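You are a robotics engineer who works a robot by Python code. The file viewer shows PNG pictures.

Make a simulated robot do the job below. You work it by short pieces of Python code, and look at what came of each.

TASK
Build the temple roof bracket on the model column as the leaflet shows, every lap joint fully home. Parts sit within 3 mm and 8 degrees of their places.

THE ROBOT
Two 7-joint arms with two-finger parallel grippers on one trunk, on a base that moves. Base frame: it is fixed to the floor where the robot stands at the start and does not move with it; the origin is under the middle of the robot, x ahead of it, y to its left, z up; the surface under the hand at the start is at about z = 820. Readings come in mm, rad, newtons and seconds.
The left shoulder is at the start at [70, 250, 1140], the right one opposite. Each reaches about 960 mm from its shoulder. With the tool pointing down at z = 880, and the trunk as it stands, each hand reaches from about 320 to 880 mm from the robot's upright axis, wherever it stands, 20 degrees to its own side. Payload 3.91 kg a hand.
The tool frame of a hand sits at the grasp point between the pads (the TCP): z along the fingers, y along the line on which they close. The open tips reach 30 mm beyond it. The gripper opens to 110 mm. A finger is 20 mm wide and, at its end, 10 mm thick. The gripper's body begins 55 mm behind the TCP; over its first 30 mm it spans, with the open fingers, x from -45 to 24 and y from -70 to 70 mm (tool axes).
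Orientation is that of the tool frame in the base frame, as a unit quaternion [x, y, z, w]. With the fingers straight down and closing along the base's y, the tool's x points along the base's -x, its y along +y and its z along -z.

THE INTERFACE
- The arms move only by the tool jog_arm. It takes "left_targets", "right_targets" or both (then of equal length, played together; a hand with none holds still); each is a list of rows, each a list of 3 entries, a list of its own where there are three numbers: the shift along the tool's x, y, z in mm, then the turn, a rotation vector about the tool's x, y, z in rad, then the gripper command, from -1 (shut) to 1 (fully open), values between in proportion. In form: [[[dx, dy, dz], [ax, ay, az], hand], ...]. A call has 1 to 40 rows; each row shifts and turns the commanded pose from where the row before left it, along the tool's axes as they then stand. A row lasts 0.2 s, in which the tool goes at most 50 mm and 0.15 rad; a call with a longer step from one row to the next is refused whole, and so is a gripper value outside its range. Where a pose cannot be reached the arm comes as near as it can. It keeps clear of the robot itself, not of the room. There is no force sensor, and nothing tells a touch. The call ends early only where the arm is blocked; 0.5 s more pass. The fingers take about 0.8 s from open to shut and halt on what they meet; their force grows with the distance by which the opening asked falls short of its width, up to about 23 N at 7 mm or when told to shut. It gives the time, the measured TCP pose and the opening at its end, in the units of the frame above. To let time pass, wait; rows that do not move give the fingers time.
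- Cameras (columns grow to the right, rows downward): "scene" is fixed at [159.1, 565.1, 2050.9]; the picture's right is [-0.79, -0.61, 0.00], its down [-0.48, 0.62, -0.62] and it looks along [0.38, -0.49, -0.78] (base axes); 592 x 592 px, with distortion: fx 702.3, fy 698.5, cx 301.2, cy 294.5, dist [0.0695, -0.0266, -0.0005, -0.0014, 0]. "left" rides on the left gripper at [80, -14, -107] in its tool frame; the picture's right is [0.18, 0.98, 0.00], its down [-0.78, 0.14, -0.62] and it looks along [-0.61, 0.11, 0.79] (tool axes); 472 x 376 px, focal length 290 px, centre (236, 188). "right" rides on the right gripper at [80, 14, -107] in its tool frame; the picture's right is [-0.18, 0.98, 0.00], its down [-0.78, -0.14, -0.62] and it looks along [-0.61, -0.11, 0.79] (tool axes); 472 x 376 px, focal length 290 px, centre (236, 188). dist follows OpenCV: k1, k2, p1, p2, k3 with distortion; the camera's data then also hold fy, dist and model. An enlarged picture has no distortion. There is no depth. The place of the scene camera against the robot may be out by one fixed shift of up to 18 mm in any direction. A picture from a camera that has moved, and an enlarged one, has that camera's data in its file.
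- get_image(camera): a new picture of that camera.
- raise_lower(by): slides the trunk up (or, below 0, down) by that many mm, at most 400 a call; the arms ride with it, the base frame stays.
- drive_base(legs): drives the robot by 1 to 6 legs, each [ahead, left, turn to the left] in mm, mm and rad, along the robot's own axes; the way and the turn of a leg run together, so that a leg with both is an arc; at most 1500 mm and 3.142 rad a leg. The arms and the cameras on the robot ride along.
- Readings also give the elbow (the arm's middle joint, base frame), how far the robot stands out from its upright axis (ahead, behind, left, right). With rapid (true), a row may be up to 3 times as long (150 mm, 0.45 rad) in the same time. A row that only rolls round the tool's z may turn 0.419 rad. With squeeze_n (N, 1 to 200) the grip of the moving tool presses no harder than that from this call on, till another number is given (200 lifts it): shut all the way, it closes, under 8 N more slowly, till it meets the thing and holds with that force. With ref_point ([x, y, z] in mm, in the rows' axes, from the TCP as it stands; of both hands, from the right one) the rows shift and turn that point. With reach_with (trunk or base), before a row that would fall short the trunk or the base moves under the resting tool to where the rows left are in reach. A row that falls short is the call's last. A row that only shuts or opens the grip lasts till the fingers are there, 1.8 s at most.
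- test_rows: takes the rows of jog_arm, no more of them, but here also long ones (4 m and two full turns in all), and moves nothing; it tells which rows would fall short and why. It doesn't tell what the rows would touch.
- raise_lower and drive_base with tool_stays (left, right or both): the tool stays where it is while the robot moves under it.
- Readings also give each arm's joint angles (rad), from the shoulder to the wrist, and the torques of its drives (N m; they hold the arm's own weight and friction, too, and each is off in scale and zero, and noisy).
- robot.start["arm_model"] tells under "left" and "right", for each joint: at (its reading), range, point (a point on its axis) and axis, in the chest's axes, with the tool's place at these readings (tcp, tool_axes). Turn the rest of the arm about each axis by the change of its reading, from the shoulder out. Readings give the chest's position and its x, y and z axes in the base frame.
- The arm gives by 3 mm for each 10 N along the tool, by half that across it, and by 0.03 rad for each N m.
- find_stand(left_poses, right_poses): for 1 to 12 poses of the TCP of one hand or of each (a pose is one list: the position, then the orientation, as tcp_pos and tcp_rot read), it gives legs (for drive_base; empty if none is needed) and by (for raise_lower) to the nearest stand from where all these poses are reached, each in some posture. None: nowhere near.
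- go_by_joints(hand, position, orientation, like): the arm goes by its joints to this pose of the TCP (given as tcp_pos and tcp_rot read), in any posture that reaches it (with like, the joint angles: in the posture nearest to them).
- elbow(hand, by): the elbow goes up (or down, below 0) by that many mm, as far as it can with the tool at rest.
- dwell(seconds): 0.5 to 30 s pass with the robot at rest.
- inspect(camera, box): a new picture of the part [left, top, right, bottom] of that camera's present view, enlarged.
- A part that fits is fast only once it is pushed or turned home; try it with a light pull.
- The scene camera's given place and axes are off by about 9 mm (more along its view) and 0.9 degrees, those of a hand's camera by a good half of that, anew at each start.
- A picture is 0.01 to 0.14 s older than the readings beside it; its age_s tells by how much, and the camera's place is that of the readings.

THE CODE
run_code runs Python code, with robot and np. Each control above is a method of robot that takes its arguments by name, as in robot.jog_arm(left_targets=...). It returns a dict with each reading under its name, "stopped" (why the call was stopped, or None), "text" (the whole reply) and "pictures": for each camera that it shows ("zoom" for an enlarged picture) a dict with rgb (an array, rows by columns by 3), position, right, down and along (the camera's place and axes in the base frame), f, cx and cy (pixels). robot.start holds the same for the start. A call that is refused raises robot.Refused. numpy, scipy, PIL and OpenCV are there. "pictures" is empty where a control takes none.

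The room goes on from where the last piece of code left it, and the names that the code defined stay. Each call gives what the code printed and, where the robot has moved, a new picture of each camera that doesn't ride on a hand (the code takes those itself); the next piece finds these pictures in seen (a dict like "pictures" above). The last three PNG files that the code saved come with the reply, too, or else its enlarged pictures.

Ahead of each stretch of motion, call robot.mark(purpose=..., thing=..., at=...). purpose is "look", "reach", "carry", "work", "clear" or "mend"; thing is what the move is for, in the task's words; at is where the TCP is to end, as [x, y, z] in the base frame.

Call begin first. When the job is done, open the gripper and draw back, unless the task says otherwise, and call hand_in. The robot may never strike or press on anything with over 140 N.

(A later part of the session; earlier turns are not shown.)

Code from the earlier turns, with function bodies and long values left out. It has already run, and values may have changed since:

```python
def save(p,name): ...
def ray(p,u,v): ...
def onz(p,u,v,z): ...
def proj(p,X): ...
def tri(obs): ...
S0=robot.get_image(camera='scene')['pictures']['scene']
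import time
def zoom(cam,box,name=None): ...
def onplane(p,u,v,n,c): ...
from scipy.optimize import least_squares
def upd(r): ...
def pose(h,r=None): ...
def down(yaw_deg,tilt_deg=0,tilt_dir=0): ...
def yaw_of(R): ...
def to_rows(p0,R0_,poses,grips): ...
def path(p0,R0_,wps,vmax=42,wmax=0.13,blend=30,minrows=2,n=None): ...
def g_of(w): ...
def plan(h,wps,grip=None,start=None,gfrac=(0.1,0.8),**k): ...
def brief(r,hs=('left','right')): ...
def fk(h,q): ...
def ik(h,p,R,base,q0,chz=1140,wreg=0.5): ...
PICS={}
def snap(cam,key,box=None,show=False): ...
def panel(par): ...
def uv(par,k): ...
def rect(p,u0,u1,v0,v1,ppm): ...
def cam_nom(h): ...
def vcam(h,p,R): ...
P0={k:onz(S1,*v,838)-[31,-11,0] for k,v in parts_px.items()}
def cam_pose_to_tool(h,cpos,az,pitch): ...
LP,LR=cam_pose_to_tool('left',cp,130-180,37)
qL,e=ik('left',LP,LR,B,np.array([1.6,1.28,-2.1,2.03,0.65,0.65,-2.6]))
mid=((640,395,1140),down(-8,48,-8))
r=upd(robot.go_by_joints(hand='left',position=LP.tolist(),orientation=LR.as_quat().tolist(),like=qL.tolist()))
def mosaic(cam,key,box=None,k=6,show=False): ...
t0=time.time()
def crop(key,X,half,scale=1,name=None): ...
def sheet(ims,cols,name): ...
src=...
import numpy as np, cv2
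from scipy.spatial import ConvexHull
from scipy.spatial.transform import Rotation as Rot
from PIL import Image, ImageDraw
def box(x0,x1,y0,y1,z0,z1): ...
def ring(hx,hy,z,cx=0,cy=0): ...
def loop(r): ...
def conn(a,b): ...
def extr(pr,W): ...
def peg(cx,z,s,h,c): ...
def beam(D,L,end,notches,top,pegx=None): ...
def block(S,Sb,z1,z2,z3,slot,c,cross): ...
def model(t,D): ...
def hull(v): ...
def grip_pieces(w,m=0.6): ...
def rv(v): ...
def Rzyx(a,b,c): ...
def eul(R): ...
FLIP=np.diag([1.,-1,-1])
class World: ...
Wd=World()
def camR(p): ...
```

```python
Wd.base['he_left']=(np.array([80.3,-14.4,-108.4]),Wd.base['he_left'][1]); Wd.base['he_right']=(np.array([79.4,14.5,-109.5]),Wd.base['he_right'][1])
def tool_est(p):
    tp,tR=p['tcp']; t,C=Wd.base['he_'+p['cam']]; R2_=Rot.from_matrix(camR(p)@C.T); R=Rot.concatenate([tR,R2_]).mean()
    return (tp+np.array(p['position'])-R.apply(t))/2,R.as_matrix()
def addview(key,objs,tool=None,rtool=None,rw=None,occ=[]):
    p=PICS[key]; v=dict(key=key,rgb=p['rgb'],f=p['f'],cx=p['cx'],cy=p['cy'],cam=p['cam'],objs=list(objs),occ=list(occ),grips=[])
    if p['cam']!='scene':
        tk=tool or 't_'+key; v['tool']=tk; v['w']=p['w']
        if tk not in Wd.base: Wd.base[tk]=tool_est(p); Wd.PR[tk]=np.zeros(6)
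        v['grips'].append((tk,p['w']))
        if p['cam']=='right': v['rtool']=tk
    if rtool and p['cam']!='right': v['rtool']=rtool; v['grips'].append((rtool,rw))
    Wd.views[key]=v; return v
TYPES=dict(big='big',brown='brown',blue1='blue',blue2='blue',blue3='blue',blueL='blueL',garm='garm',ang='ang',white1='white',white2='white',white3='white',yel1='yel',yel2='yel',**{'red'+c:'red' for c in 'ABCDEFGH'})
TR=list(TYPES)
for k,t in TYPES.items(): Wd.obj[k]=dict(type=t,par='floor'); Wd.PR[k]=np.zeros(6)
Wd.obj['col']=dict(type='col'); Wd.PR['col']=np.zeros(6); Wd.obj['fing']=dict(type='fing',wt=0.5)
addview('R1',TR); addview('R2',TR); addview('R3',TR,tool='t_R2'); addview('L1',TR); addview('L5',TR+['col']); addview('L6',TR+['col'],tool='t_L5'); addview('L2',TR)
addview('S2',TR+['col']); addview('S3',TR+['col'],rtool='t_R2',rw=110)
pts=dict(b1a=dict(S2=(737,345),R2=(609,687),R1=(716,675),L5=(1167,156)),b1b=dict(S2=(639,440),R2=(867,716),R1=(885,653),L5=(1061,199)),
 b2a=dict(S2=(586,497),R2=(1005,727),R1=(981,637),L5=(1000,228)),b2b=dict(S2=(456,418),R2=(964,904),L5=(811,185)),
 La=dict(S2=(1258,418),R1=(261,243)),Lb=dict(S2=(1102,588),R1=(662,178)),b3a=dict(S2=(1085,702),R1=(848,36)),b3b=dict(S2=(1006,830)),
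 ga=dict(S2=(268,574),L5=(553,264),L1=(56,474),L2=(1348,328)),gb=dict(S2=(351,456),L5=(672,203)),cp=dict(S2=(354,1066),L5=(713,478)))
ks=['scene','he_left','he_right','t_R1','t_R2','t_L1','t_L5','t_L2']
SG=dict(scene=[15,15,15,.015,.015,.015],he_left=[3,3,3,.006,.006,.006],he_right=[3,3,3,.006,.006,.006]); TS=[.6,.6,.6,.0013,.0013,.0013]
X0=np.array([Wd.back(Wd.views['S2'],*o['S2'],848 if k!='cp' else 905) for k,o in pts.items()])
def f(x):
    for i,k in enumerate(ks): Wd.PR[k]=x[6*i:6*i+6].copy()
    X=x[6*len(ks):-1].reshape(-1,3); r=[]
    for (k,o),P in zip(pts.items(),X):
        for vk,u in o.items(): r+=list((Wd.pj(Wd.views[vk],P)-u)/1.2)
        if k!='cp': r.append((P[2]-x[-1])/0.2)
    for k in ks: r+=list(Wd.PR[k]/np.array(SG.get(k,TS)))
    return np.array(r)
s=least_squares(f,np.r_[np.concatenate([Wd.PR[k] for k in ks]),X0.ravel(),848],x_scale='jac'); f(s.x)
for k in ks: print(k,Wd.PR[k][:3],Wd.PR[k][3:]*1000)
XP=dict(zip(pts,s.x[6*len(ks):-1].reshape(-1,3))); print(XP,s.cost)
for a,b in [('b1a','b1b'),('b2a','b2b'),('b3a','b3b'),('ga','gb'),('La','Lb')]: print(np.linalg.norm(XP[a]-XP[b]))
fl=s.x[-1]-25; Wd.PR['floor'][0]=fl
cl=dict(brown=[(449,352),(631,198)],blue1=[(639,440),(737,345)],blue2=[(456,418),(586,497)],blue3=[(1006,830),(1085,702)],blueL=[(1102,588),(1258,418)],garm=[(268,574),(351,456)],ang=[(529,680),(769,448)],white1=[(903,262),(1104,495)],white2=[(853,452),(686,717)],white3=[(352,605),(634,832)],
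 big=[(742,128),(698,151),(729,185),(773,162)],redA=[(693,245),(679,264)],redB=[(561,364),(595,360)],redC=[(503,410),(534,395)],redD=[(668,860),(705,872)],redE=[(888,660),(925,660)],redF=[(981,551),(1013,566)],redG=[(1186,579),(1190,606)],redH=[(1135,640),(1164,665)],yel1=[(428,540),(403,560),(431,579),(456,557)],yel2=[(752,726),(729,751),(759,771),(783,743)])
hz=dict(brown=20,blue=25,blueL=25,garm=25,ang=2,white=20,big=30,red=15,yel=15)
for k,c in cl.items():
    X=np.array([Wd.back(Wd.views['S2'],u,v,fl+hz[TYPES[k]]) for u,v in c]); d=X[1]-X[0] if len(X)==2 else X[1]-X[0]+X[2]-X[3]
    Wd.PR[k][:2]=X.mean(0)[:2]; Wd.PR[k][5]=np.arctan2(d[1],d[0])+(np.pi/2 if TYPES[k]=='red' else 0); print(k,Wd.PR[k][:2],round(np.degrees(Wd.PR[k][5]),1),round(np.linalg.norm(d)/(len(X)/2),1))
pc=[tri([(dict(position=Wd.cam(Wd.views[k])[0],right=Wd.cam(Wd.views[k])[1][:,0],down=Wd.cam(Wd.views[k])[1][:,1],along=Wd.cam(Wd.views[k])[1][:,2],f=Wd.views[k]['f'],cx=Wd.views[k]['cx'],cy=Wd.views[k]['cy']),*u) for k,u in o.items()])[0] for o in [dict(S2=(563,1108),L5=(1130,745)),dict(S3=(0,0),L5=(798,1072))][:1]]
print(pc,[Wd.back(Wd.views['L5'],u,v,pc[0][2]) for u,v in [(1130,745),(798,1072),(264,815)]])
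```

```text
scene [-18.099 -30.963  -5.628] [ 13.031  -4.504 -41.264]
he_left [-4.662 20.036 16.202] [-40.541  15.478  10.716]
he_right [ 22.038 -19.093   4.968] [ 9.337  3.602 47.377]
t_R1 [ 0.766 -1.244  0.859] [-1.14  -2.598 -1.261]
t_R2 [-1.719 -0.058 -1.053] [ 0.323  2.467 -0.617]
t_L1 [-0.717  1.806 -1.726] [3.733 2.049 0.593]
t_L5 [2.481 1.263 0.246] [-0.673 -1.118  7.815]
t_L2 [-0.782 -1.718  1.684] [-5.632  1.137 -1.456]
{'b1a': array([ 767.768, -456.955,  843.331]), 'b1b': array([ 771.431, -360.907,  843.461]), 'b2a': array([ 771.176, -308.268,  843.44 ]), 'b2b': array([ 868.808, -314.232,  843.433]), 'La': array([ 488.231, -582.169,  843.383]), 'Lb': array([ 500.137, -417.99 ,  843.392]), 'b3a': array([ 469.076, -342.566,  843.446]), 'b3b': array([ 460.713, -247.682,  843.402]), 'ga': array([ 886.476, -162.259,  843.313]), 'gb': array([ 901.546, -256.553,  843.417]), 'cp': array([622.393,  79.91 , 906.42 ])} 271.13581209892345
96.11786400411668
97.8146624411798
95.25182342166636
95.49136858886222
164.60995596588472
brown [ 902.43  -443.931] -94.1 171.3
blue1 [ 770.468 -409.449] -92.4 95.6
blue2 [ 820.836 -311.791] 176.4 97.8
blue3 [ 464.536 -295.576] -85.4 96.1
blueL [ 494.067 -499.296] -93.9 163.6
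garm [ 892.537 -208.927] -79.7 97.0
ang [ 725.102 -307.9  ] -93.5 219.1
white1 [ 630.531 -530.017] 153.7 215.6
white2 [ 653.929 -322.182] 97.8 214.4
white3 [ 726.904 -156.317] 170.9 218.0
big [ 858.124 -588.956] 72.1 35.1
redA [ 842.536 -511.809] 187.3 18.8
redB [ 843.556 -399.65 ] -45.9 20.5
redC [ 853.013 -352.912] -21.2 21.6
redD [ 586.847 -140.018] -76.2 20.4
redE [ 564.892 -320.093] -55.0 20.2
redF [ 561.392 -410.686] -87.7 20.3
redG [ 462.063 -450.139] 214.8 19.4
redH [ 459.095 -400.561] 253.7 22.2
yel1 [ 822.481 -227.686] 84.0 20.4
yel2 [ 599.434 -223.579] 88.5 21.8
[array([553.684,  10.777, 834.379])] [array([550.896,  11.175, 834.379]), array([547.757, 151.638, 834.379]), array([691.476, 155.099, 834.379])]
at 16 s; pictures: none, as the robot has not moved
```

```python
pts['gb']['L1']=pts['ga'].pop('L1')
for k in ks: Wd.PR[k]=np.zeros(6)
Wd.PR['scene'][:2]=[-31,11]
s=least_squares(f,np.r_[np.concatenate([Wd.PR[k] for k in ks]),X0.ravel(),848],x_scale='jac'); f(s.x)
for k in ks: print(k,Wd.PR[k][:3],Wd.PR[k][3:]*1000)
XP=dict(zip(pts,s.x[6*len(ks):-1].reshape(-1,3))); print(XP,s.cost)
for a,b in [('b1a','b1b'),('b2a','b2b'),('b3a','b3b'),('ga','gb'),('La','Lb')]: print(np.linalg.norm(XP[a]-XP[b]))
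fl=s.x[-1]-25; Wd.PR['floor'][0]=fl
for k,c in cl.items():
    X=np.array([Wd.back(Wd.views['S2'],u,v,fl+hz[TYPES[k]]) for u,v in c]); d=X[1]-X[0] if len(X)==2 else X[1]-X[0]+X[2]-X[3]
    Wd.PR[k][:2]=X.mean(0)[:2]; Wd.PR[k][5]=np.arctan2(d[1],d[0])+(np.pi/2 if TYPES[k]=='red' else 0); print(k,Wd.PR[k][:2],round(np.degrees(Wd.PR[k][5]),1),round(np.linalg.norm(d)/(len(X)/2),1))
def pv(k):
    v=Wd.views[k]; p,C=Wd.cam(v); return dict(position=p,right=C[:,0],down=C[:,1],along=C[:,2],f=v['f'],cx=v['cx']-.5,cy=v['cy']-.5)
pc=[tri([(pv(k),*u) for k,u in o.items()]) for o in [dict(S2=(563,1108),L5=(1130,745)),dict(S2=(392,1322),L5=(798,1072))][:1]]
pcs=np.array([Wd.back(Wd.views['L5'],u,v,pc[0][0][2]) for u,v in [(1130,745),(798,1072),(264,815)]]); print(pc,pcs)
```

```text
scene [-9.205 -6.092 -3.879] [ 3.573 12.168 -6.707]
he_left [-2.868  2.368  2.47 ] [-1.594  4.413 -2.075]
he_right [ 1.664 -0.59  -0.225] [0.619 1.317 2.547]
t_R1 [-0.073 -0.259  0.169] [-0.265 -0.128 -0.466]
t_R2 [-0.067  0.225 -0.16 ] [0.186 0.228 0.36 ]
t_L1 [ 0.102  0.107 -0.001] [ 0.117 -0.109  0.215]
t_L5 [ 0.065 -0.07   0.002] [-0.197 -0.328  0.009]
t_L2 [-0.012  0.006 -0.004] [ 0.015  0.018 -0.019]
{'b1a': array([ 788.81 , -417.9  ,  848.321]), 'b1b': array([ 788.837, -321.657,  848.422]), 'b2a': array([ 786.535, -268.879,  848.408]), 'b2b': array([ 883.041, -270.329,  848.354]), 'La': array([ 516.521, -555.338,  848.374]), 'Lb': array([ 521.554, -391.342,  848.347]), 'b3a': array([ 487.409, -317.305,  848.384]), 'b3b': array([ 476.322, -221.731,  848.368]), 'ga': array([ 891.22 , -116.254,  848.388]), 'gb': array([ 911.483, -210.507,  848.316]), 'cp': array([624.425, 115.047, 914.004])} 5.770277292399301
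96.24315511436143
96.5164026422034
96.21423721219283
96.4064912275839
164.0733913198786
brown [ 920.292 -397.987] -91.7 171.6
blue1 [ 789.089 -369.62 ] -90.1 95.9
blue2 [ 834.82  -269.511] 179.0 96.3
blue3 [ 481.9   -269.671] -83.4 96.5
blueL [ 518.851 -473.238] -91.8 165.0
garm [ 901.222 -163.578] -77.6 96.7
ang [ 740.044 -270.403] -91.2 219.6
white1 [ 655.285 -497.405] 156.1 213.5
white2 [ 670.567 -287.726] 99.9 214.8
white3 [ 736.04  -118.408] 173.3 214.9
big [ 882.649 -545.256] 74.7 35.3
redA [ 864.019 -468.855] 189.4 18.9
redB [ 860.562 -356.473] -42.9 20.4
redC [ 868.008 -309.28 ] -18.5 21.6
redD [ 597.184 -108.315] -73.6 20.3
redE [ 582.257 -289.745] -52.2 20.2
redF [ 582.213 -380.883] -85.0 20.2
redG [ 485.021 -425.327] 216.8 19.3
redH [ 480.224 -375.565] 256.2 22.1
yel1 [ 833.016 -185.541] 86.4 20.4
yel2 [ 612.808 -191.41 ] 90.7 21.8
[(array([558.477,  43.312, 843.82 ]), [np.float64(0.7439997817851842), np.float64(0.7439997817849849)])] [[557.677  43.347 843.82 ]
 [549.814 180.824 843.82 ]
 [687.02  190.35  843.82 ]]
at 16 s; pictures: none, as the robot has not moved
```

```python
Wd.D.update(PL=82,LL=188,LB=172,LG=220,LW=214,pz=59,BS=54)
Wd.PR['col']=np.array([619.,116.5,903,0,0,np.radians(3.6)])
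FLAT=[1,1,0,0,0,1]; ALL=[1]*6
t0=time.time()
VS=['R1','R3','L6','S3','L1']
free={k:FLAT for k in TR}; free['col']=[1,1,1,0,0,1]
Wd.solve(VS,free,rads=(14,10,7),verbose=False,inner=1); print(time.time()-t0)
free.update({k:ALL for k in ['scene','he_left','he_right','t_R1','t_R2','t_L1','t_L5']}); free['floor']=[1]
prior={k:(np.zeros(6),SG.get(k,TS)) for k in ['scene','he_left','he_right','t_R1','t_R2','t_L1','t_L5']}
dims={k:(v,2.0) for k,v in Wd.D.items() if k not in('fw','fo','P')}
Wd.solve(VS,free,prior,dims,rads=(10,8,6,4,3,3),inner=1); print(time.time()-t0)
print({k:round(v,2) for k,v in Wd.D.items()})
for k in prior: print(k,Wd.PR[k][:3],Wd.PR[k][3:]*1000)
print(Wd.PR['floor'],Wd.PR['col'])
Wd.draw('L6','a.png'); Wd.draw('R3','b.png',scale=0.8);
```

```text
4.259063243865967
R1 {'blue1': (71, 99, 0.31), 'blue2': (22, 27, 0.15), 'blue3': (33, 53, 0.6), 'blueL': (142, 173, 0.34), 'ang': (84, 88, 0.27), 'white1': (101, 126, 0.21), 'white2': (80, 93, 0.23), 'white3': (71, 79, 0.36), 'yel2': (27, 74, 0.6), 'redD': (34, 108, 1.45), 'redE': (42, 91, 1.03), 'redF': (40, 82, 0.87), 'redG': (88, 92, 0.22), 'redH': (56, 69, 0.38)}
R3 {'big': (58, 63, 0.53), 'brown': (121, 129, 0.2), 'blue1': (182, 212, 0.3), 'blue2': (147, 198, 0.22), 'ang': (237, 254, 0.26), 'white1': (187, 208, 0.16), 'white2': (183, 224, 0.23), 'white3': (116, 117, 0.29), 'yel1': (34, 111, 1.36), 'yel2': (50, 165, 1.26), 'redB': (42, 138, 1.34), 'redC': (62, 121, 0.82), 'redD': (83, 212, 1.32), 'redE': (153, 172, 0.53), 'redF': (162, 190, 0.59)}
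L6 {'big': (95, 103, 0.41), 'brown': (75, 80, 0.92), 'blue1': (75, 84, 0.29), 'blue2': (111, 122, 0.45), 'blue3': (27, 115, 1.2), 'blueL': (72, 114, 0.55), 'garm': (79, 88, 0.27), 'ang': (114, 123, 0.4), 'white1': (101, 134, 0.88), 'white2': (88, 123, 0.4), 'white3': (80, 156, 1.32), 'yel1': (43, 60, 0.84), 'yel2': (34, 82, 0.77), 'redA': (16, 55, 1.67), 'redB': (22, 47, 1.41), 'redC': (21, 37, 1.0), 'redD': (46, 91, 1.15), 'redE': (22, 77, 1.7), 'redF': (9, 61, 2.02), 'redG': (27, 69, 0.72), 'redH': (26, 69, 1.56), 'col': (86, 200, 0.3)}
S3 {'big': (119, 188, 0.52), 'brown': (115, 117, 0.26), 'blue1': (122, 135, 0.14), 'blue2': (131, 151, 0.14), 'blue3': (128, 157, 0.27), 'blueL': (147, 161, 0.45), 'garm': (92, 106, 0.18), 'ang': (164, 171, 0.13), 'white1': (105, 115, 0.47), 'white2': (136, 151, 0.23), 'white3': (150, 158, 0.2), 'yel1': (42, 85, 0.31), 'yel2': (46, 90, 0.5), 'redA': (54, 89, 0.33), 'redB': (59, 81, 0.68), 'redC': (58, 87, 0.23), 'redD': (58, 101, 0.81), 'redE': (31, 92, 1.69), 'redF': (45, 96, 1.23), 'redG': (45, 101, 1.32), 'redH': (61, 105, 0.79), 'col': (54, 177, 1.03)}
L1 {'garm': (20, 30, 0.78), 'ang': (49, 51, 0.18), 'white3': (93, 104, 0.2), 'yel1': (43, 88, 0.41)}
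13.249529361724854
{'W': 13.92, 'H': 19.35, 'NW': 14.73, 'ND': 9.98, 'ch': 1.63, 'P': 48, 'PL': 81.89, 'LA': 123.46, 'LL': 191.28, 'LW': 215.52, 'LB': 178.61, 'LG': 219.27, 'gt': 2.32, 'gs': 33.87, 'a1': 22.03, 'a2': 12.97, 'b2': 1.06, 'a3': 4.16, 'b3': 6.56, 'b4': 11.37, 'ps': 5.84, 'ph': 5.03, 'pc': 1.33, 'S': 25.79, 'Sb': 23.55, 'z1': 3.41, 'z2': 7.39, 'z3': 14.26, 'slot': 14.83, 'yslot': 14.69, 'BS': 51.84, 'BSb': 38.74, 'Bz1': 11.22, 'Bz2': 19.81, 'Bz3': 31.79, 'Bslot': 14.94, 'cs': 12.82, 'chh': 10.17, 'cc': 0.71, 'cr': 17.9, 'pz': 58.79, 'pS': 139.58, 'pt': 16.0, 'fw': 20, 'fo': 0}
scene [-11.262  -4.943 -11.095] [ 1.763  9.184 -5.946]
he_left [-6.491  2.751  4.779] [ 0.105  8.615 -1.615]
he_right [1.517 2.908 1.127] [ 1.187 -1.377  1.469]
t_R1 [-0.716 -0.648  0.104] [ 0.888 -0.886 -0.444]
t_R2 [ 0.383  0.93  -0.15 ] [-1.199  0.421  0.334]
t_L1 [ 0.606 -0.125 -0.236] [ 0.419 -0.328 -0.036]
t_L5 [-0.255 -0.15   0.3  ] [-0.719 -0.481  0.321]
[827.144] [620.709 116.839 902.517   0.      0.      0.066]
at 16 s; pictures: a.png, b.png
```

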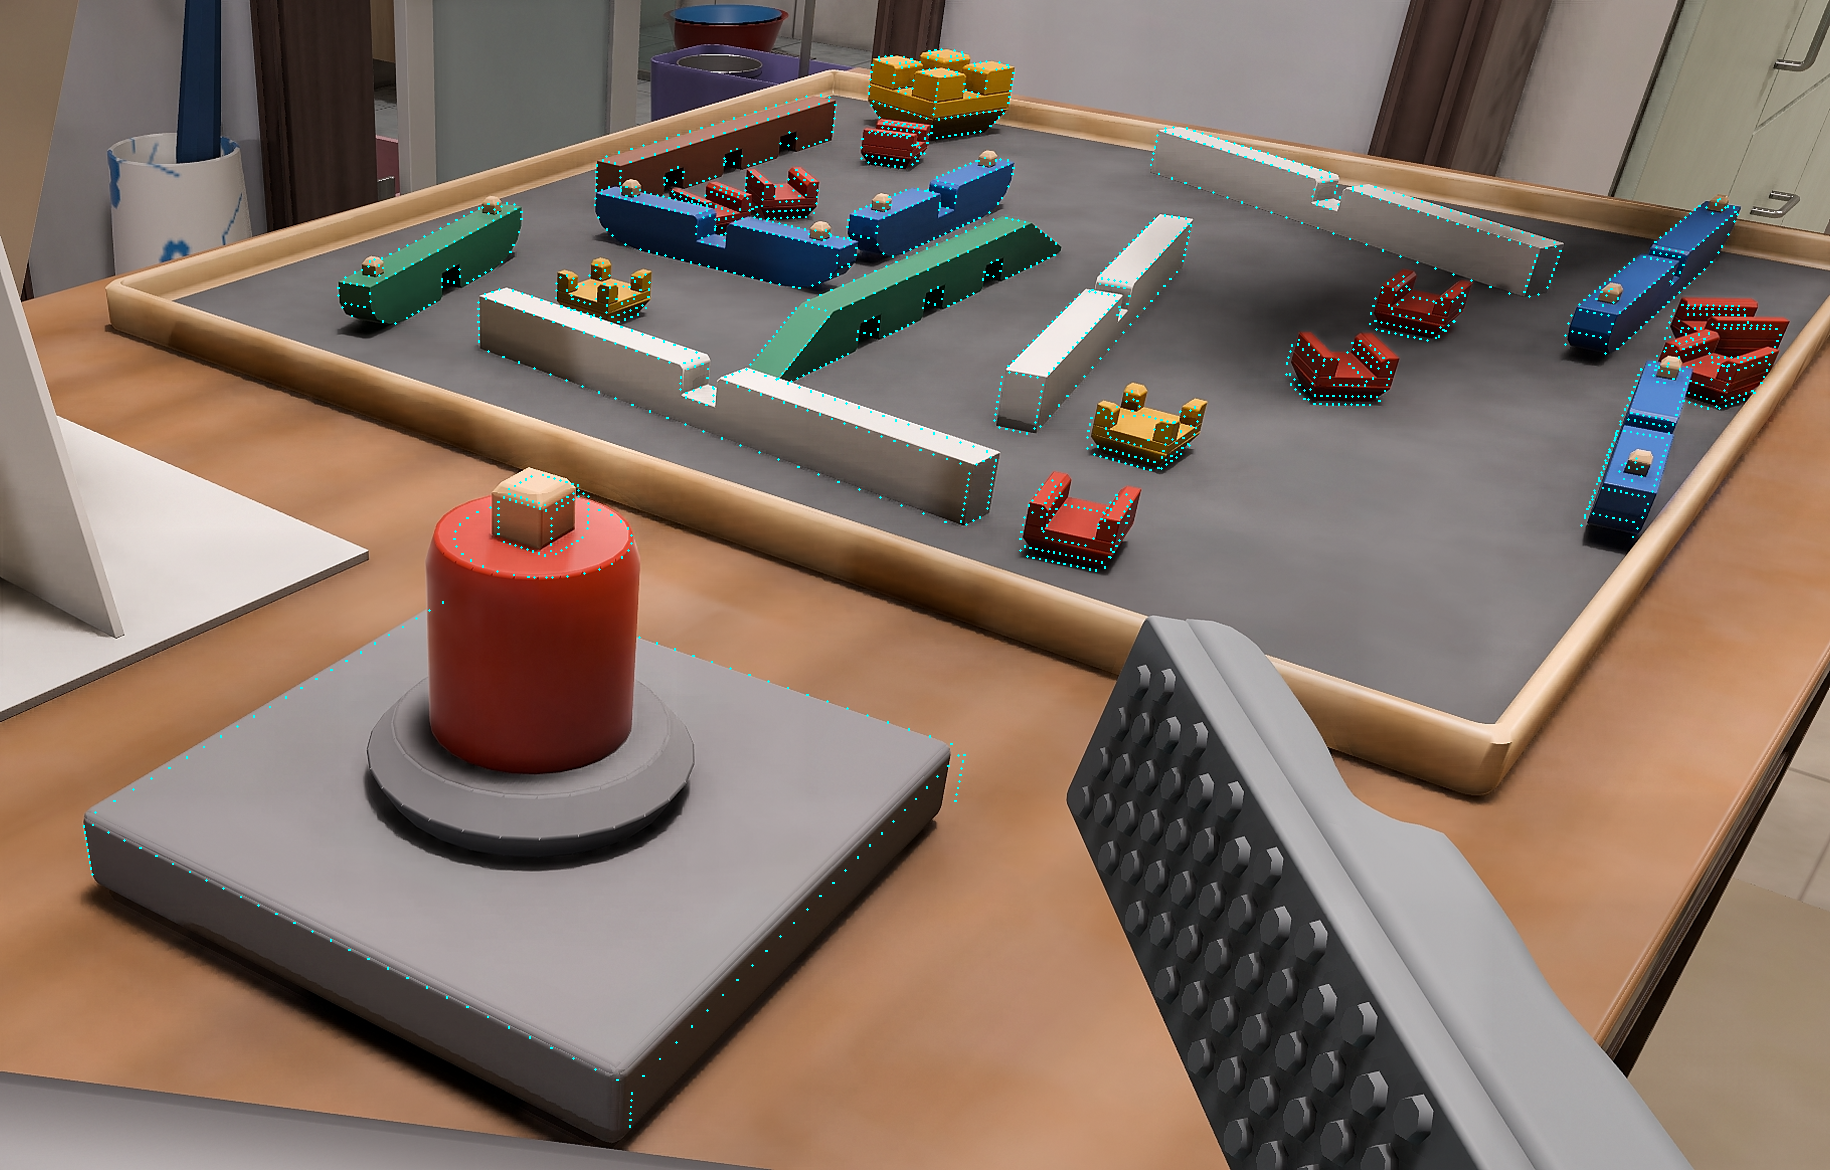

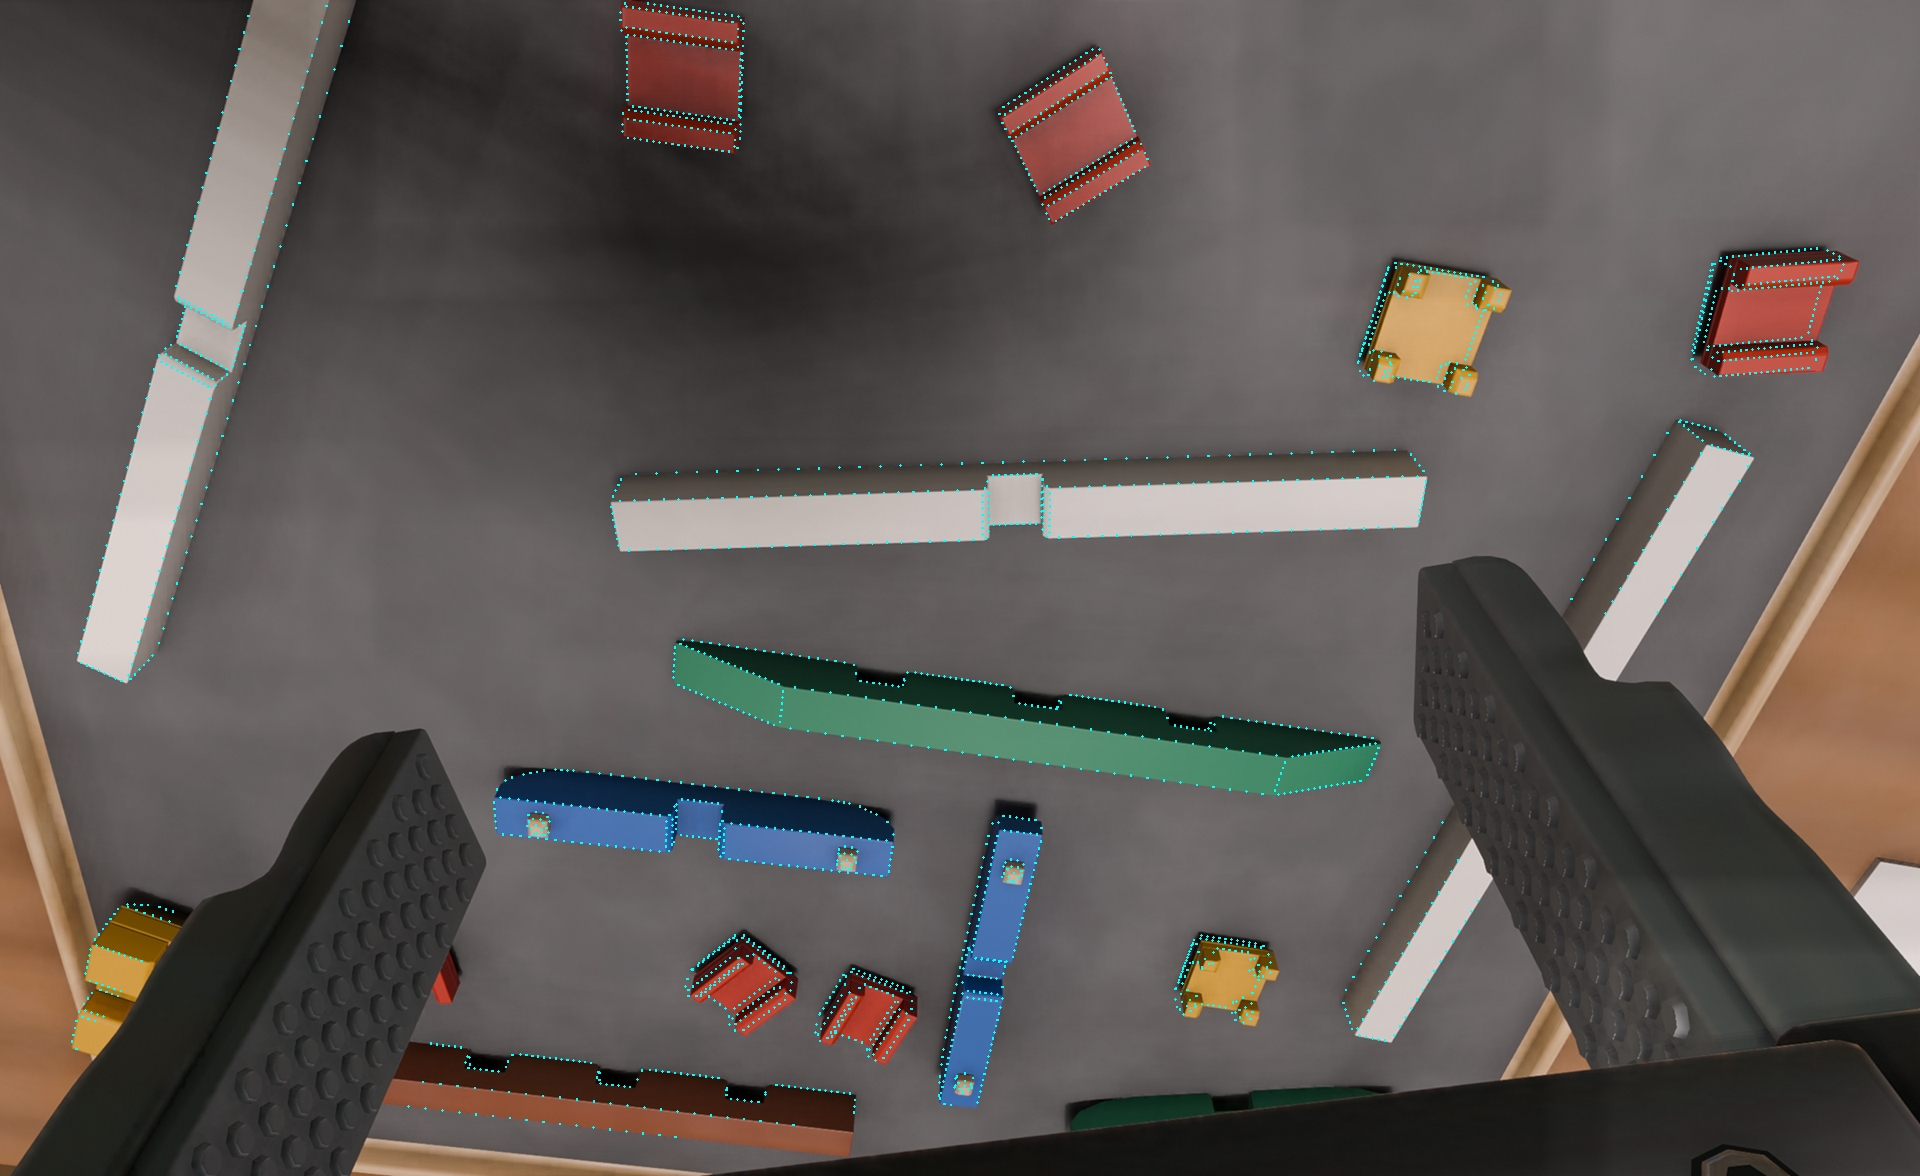

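```python
src2=r'''
def grad_of(v):
    if 'G' not in v:
        I=np.sqrt(v['rgb'].astype(np.float32)+6)*16; l=I.mean(2,keepdims=True); F=cv2.GaussianBlur(np.concatenate([l*0.9,(I-l)*2.0],2),(0,0),1.3)
        gx=cv2.Sobel(F,cv2.CV_32F,1,0,scale=1/8); gy=cv2.Sobel(F,cv2.CV_32F,0,1,scale=1/8)
        v['G']=np.stack([(gx*gx).sum(2),(gx*gy).sum(2),(gy*gy).sum(2)],2)
    return v['G']
def coarse(s,o,views,rng,step,key=None):
    "grid search of a pose (or of the tool pose `key`) on the edge response; rng/step: dict index->value"
    data=[]; key=key or o; objs=[o] if isinstance(o,str) else o
    for vk in views:
        v=s.views[vk]; occ=s.occl(v)
        for ob in objs:
            if ob not in v['objs']: continue
            S=s.samples(v,ob,occ=occ)
            if S is None: continue
            p,R=s.opose(ob,v); Xl=(S['X']-p)@R; J=[]
            for j in rng:
                e=1e-2 if j<3 else 1e-4; s.PR[key][j]+=e; p2,R2=s.opose(ob,v); J.append((s.pj(v,Xl@R2.T+p2)-S['uv'])/e); s.PR[key][j]-=e
            data.append((grad_of(v),S['uv'],np.array(J),np.stack([-S['tg'][:,1],S['tg'][:,0]],1)))
    grid=np.stack(np.meshgrid(*[np.arange(-rng[j],rng[j]+1e-9,step[j]) for j in rng],indexing='ij'),-1).reshape(-1,len(rng)); sc=np.zeros(len(grid))
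    for G,uv,J,nr in data:
        for a in range(0,len(grid),4000):
            U=(uv[None]+np.einsum('gj,jnk->gnk',grid[a:a+4000],J)).astype(np.float32)
            g=cv2.remap(G,U[...,0],U[...,1],cv2.INTER_LINEAR); n2=g[...,0]*nr[:,0]**2+2*g[...,1]*nr[:,0]*nr[:,1]+g[...,2]*nr[:,1]**2
            e=np.sqrt(np.maximum(2*n2-(g[...,0]+g[...,2]),0)); sc[a:a+4000]+=(e/(e+6)).sum(1)
    b=grid[sc.argmax()]
    for j,d in zip(rng,b): s.PR[key][j]+=d
    return b,sc.max()/max(1,sum(len(d[1]) for d in data))
World.coarse=coarse
'''
open('vis2.py','w').write(src2); exec(src2)
Wd.D.update(W=14,H=20,NW=14.7,ND=10,ch=1.5,PL=82,LA=124,LL=192,LW=216,LB=180,LG=220,S=26,Sb=18,z1=6,z2=9,z3=16,slot=14.8,yslot=15.5,BS=52,BSb=38,Bz1=12,Bz2=20,Bz3=32,Bslot=14.8,cs=12,chh=10,cc=1.5,cr=19.5,pz=59,pS=138,ps=6,ph=5,pc=1.5)
Wd.PR['floor'][0]=826.5
for it in range(2):
    for k in TR: Wd.coarse(k,VS,{0:4,1:4,5:0.07},{0:0.4,1:0.4,5:0.014})
    print(Wd.coarse('col',VS,{0:5,1:5,2:3,5:0.02},{0:0.5,1:0.5,2:0.5,5:0.01}))
    dims={k:(v,1.0) for k,v in Wd.D.items() if k not in('fw','fo','P')}
    Wd.solve(VS,free,prior,dims,rads=(8,6,4,3,3),inner=1,verbose=it==1)
    print({k:round(v,2) for k,v in Wd.D.items()})
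for k in prior: print(k,Wd.PR[k][:3],Wd.PR[k][3:]*1000)
print(Wd.PR['floor'],Wd.PR['col'])
Wd.draw('L6','a.png');
```

```text
(array([ 3.5, -0.5,  0. ,  0. ]), np.float64(0.5516686854865008))
{'W': 13.96, 'H': 19.44, 'NW': 14.72, 'ND': 10.01, 'ch': 1.59, 'P': 48, 'PL': 82.11, 'LA': 123.94, 'LL': 192.19, 'LW': 216.15, 'LB': 179.76, 'LG': 219.86, 'gt': 2.4, 'gs': 34.01, 'a1': 22.05, 'a2': 13.4, 'b2': 1.23, 'a3': 4.2, 'b3': 6.52, 'b4': 11.7, 'ps': 5.96, 'ph': 5.34, 'pc': 1.41, 'S': 26.06, 'Sb': 19.26, 'z1': 5.84, 'z2': 9.66, 'z3': 16.69, 'slot': 14.79, 'yslot': 14.75, 'BS': 52.13, 'BSb': 37.97, 'Bz1': 12.02, 'Bz2': 20.56, 'Bz3': 32.57, 'Bslot': 14.82, 'cs': 11.93, 'chh': 10.0, 'cc': 1.51, 'cr': 19.59, 'pz': 59.2, 'pS': 138.72, 'pt': 16.0, 'fw': 20, 'fo': 0}
(array([ 0.5, -0.5, -0.5,  0. ]), np.float64(0.5979811494644797))
R1 {'blue1': (59, 73, 0.37), 'blue2': (18, 23, 0.27), 'blue3': (40, 56, 0.46), 'blueL': (144, 173, 0.17), 'ang': (84, 88, 0.3), 'white1': (100, 126, 0.28), 'white2': (81, 94, 0.28), 'white3': (72, 79, 0.34), 'yel2': (56, 65, 0.37), 'redD': (68, 83, 0.33), 'redE': (59, 84, 0.4), 'redF': (54, 76, 0.28), 'redG': (89, 93, 0.16), 'redH': (50, 68, 0.19)}
R3 {'big': (62, 67, 0.38), 'brown': (102, 111, 0.16), 'blue1': (185, 211, 0.27), 'blue2': (135, 177, 0.24), 'ang': (238, 253, 0.26), 'white1': (181, 208, 0.2), 'white2': (188, 224, 0.26), 'white3': (111, 112, 0.27), 'yel1': (78, 101, 0.34), 'yel2': (144, 154, 0.24), 'redB': (106, 127, 0.15), 'redC': (115, 120, 0.15), 'redD': (195, 196, 0.22), 'redE': (143, 172, 0.43), 'redF': (163, 190, 0.43)}
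L6 {'big': (99, 102, 0.32), 'brown': (74, 79, 0.18), 'blue1': (79, 84, 0.22), 'blue2': (112, 119, 0.2), 'blue3': (60, 112, 0.5), 'blueL': (94, 108, 0.17), 'garm': (78, 86, 0.11), 'ang': (116, 122, 0.13), 'white1': (134, 136, 0.39), 'white2': (119, 124, 0.19), 'white3': (153, 156, 0.39), 'yel1': (58, 63, 0.2), 'yel2': (72, 79, 0.31), 'redA': (36, 55, 0.21), 'redB': (40, 43, 0.3), 'redC': (37, 38, 0.14), 'redD': (83, 88, 0.21), 'redE': (76, 77, 0.4), 'redF': (47, 59, 0.39), 'redG': (62, 70, 0.27), 'redH': (66, 70, 0.39), 'col': (151, 182, 0.3)}
S3 {'big': (116, 187, 0.22), 'brown': (117, 117, 0.1), 'blue1': (125, 142, 0.13), 'blue2': (133, 156, 0.13), 'blue3': (131, 157, 0.25), 'blueL': (146, 165, 0.16), 'garm': (99, 110, 0.2), 'ang': (165, 172, 0.1), 'white1': (107, 115, 0.18), 'white2': (137, 151, 0.12), 'white3': (148, 158, 0.2), 'yel1': (41, 83, 0.16), 'yel2': (53, 81, 0.21), 'redA': (59, 83, 0.15), 'redB': (71, 82, 0.16), 'redC': (61, 80, 0.18), 'redD': (83, 101, 0.22), 'redE': (62, 91, 0.2), 'redF': (74, 89, 0.2), 'redG': (70, 101, 0.31), 'redH': (72, 97, 0.14), 'col': (109, 176, 0.65)}
L1 {'garm': (13, 16, 0.17), 'ang': (50, 51, 0.46), 'white3': (95, 99, 0.21), 'yel1': (51, 79, 0.09)}
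{'W': 13.97, 'H': 19.44, 'NW': 14.73, 'ND': 10.01, 'ch': 1.58, 'P': 48, 'PL': 82.13, 'LA': 124.02, 'LL': 192.25, 'LW': 216.22, 'LB': 179.76, 'LG': 219.92, 'gt': 2.41, 'gs': 34.03, 'a1': 22.12, 'a2': 13.51, 'b2': 1.49, 'a3': 4.15, 'b3': 6.32, 'b4': 12.03, 'ps': 5.97, 'ph': 5.39, 'pc': 1.41, 'S': 26.07, 'Sb': 19.33, 'z1': 5.88, 'z2': 9.66, 'z3': 16.7, 'slot': 14.8, 'yslot': 14.74, 'BS': 52.16, 'BSb': 37.92, 'Bz1': 12.06, 'Bz2': 20.62, 'Bz3': 32.62, 'Bslot': 14.8, 'cs': 11.93, 'chh': 10.0, 'cc': 1.51, 'cr': 19.6, 'pz': 59.22, 'pS': 138.73, 'pt': 16.0, 'fw': 20, 'fo': 0}
scene [-14.05   -4.369  -6.18 ] [ 1.559 10.191 -3.101]
he_left [-8.272  3.395  3.566] [ 1.194 12.447 -0.637]
he_right [ 1.564  2.426 -0.824] [ 3.075 -0.087  0.103]
t_R1 [-0.466 -0.601  0.466] [ 0.209 -0.067 -0.836]
t_R2 [ 0.166  0.79  -0.432] [-0.396 -0.085  0.799]
t_L1 [0.228 0.044 0.089] [ 0.062 -0.181  0.304]
t_L5 [ 0.095 -0.226 -0.113] [-0.494 -0.807  0.028]
[827.348] [624.273 115.88  901.358   0.      0.      0.062]
at 16 s; pictures: a.png
```

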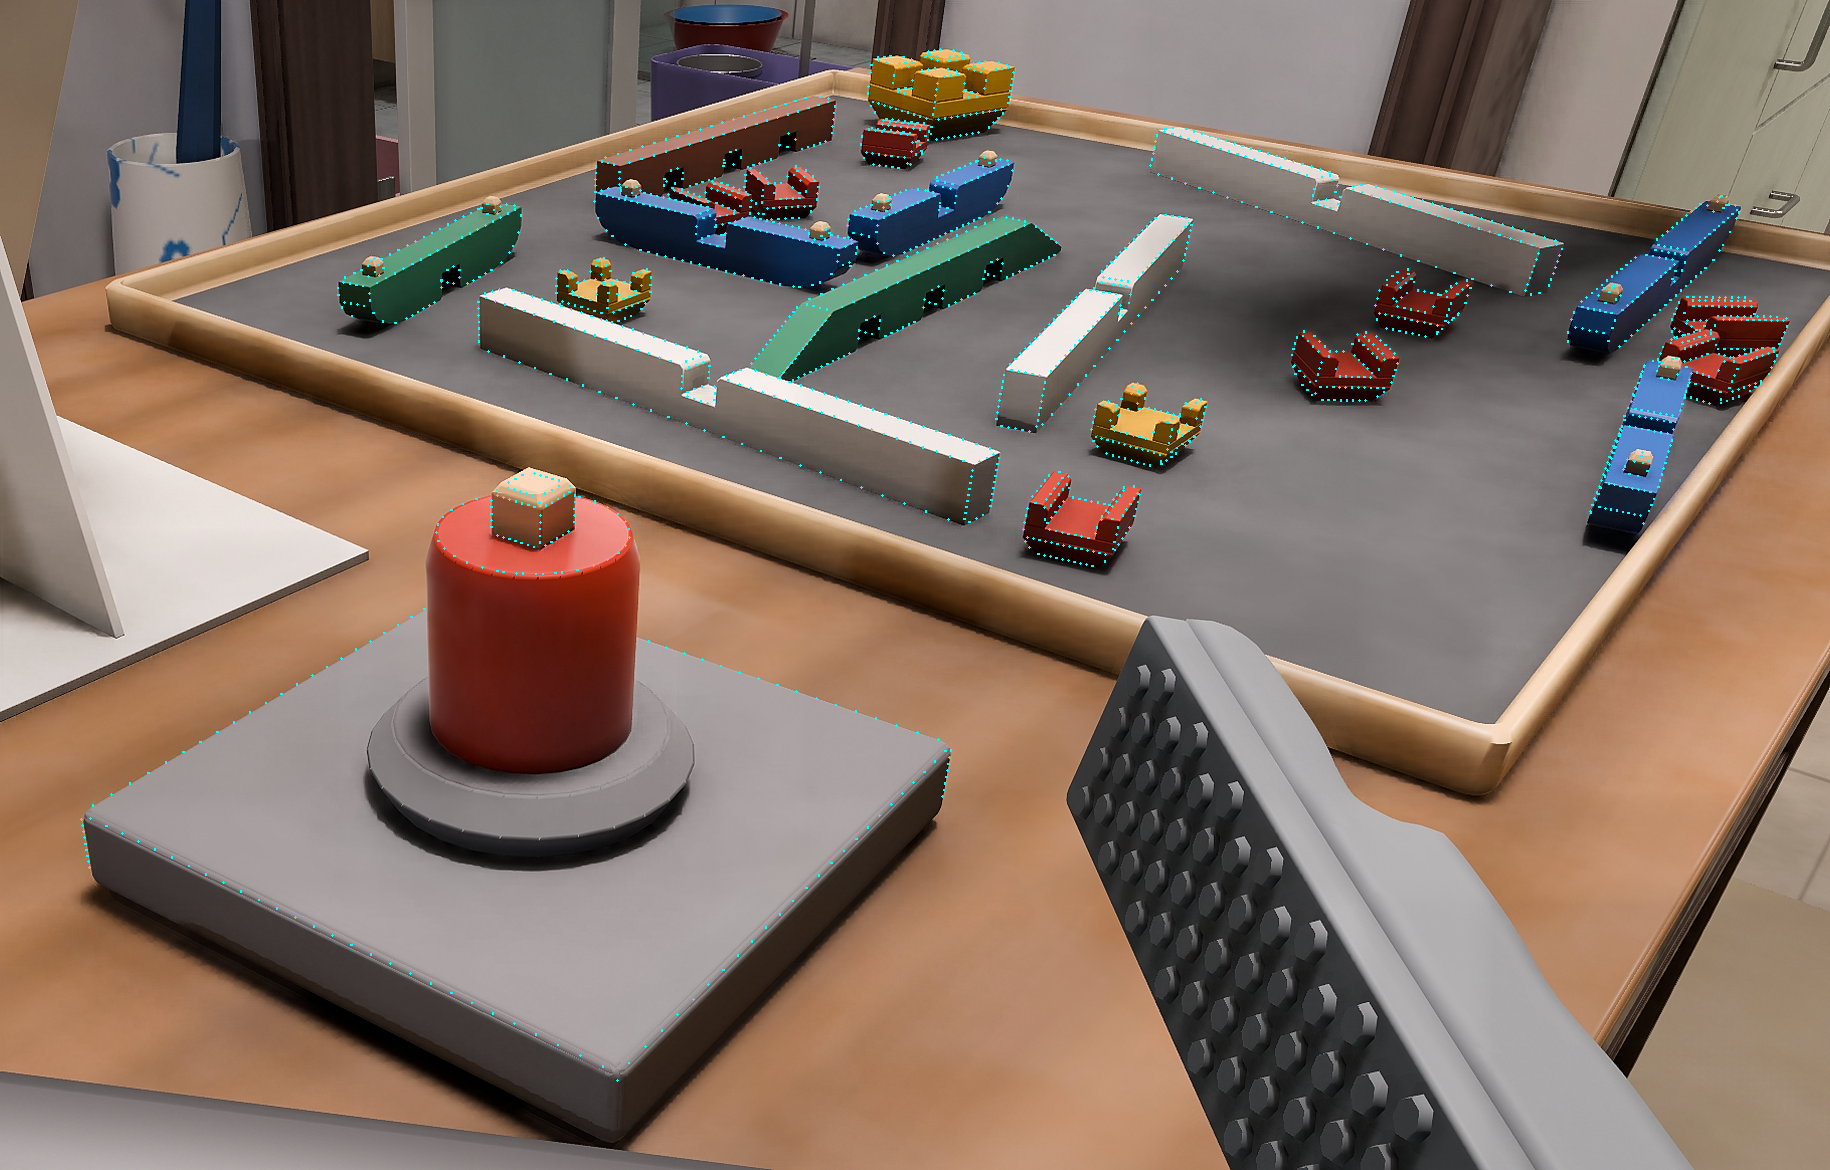

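```python
Wd.views['R3']['objs']=TR+['fing']
a=Wd.draw('R3',objs=['fing'],crop=(250,850,750,1470),scale=1.5,r=1.2); b=Wd.draw('R3',objs=['fing'],crop=(1700,640,2200,1260),scale=1.5,r=1.2)
sheet([a,b],2,'a.png')
for s_ in (-1,1):
    p,R=Wd.tool('t_R2'); print(Wd.pj(Wd.views['R3'],np.array([[10,s_*55.05,30],[-10,s_*55.05,30]])@R.T+p))
mosaic('scene','Sf',[355,165,410,240],6); Image.fromarray(PICS['Sf']['rgb']).resize((990,1350),Image.BICUBIC).save('b.png')
mosaic('scene','Sg',[170,465,290,575],6,True);
```

```text
[[ 554.91   901.287]
 [ 633.771 1072.697]]
[[1766.345  704.566]
 [1760.645  903.83 ]]
at 16 s; pictures: a.png, b.png, Sg.png
```

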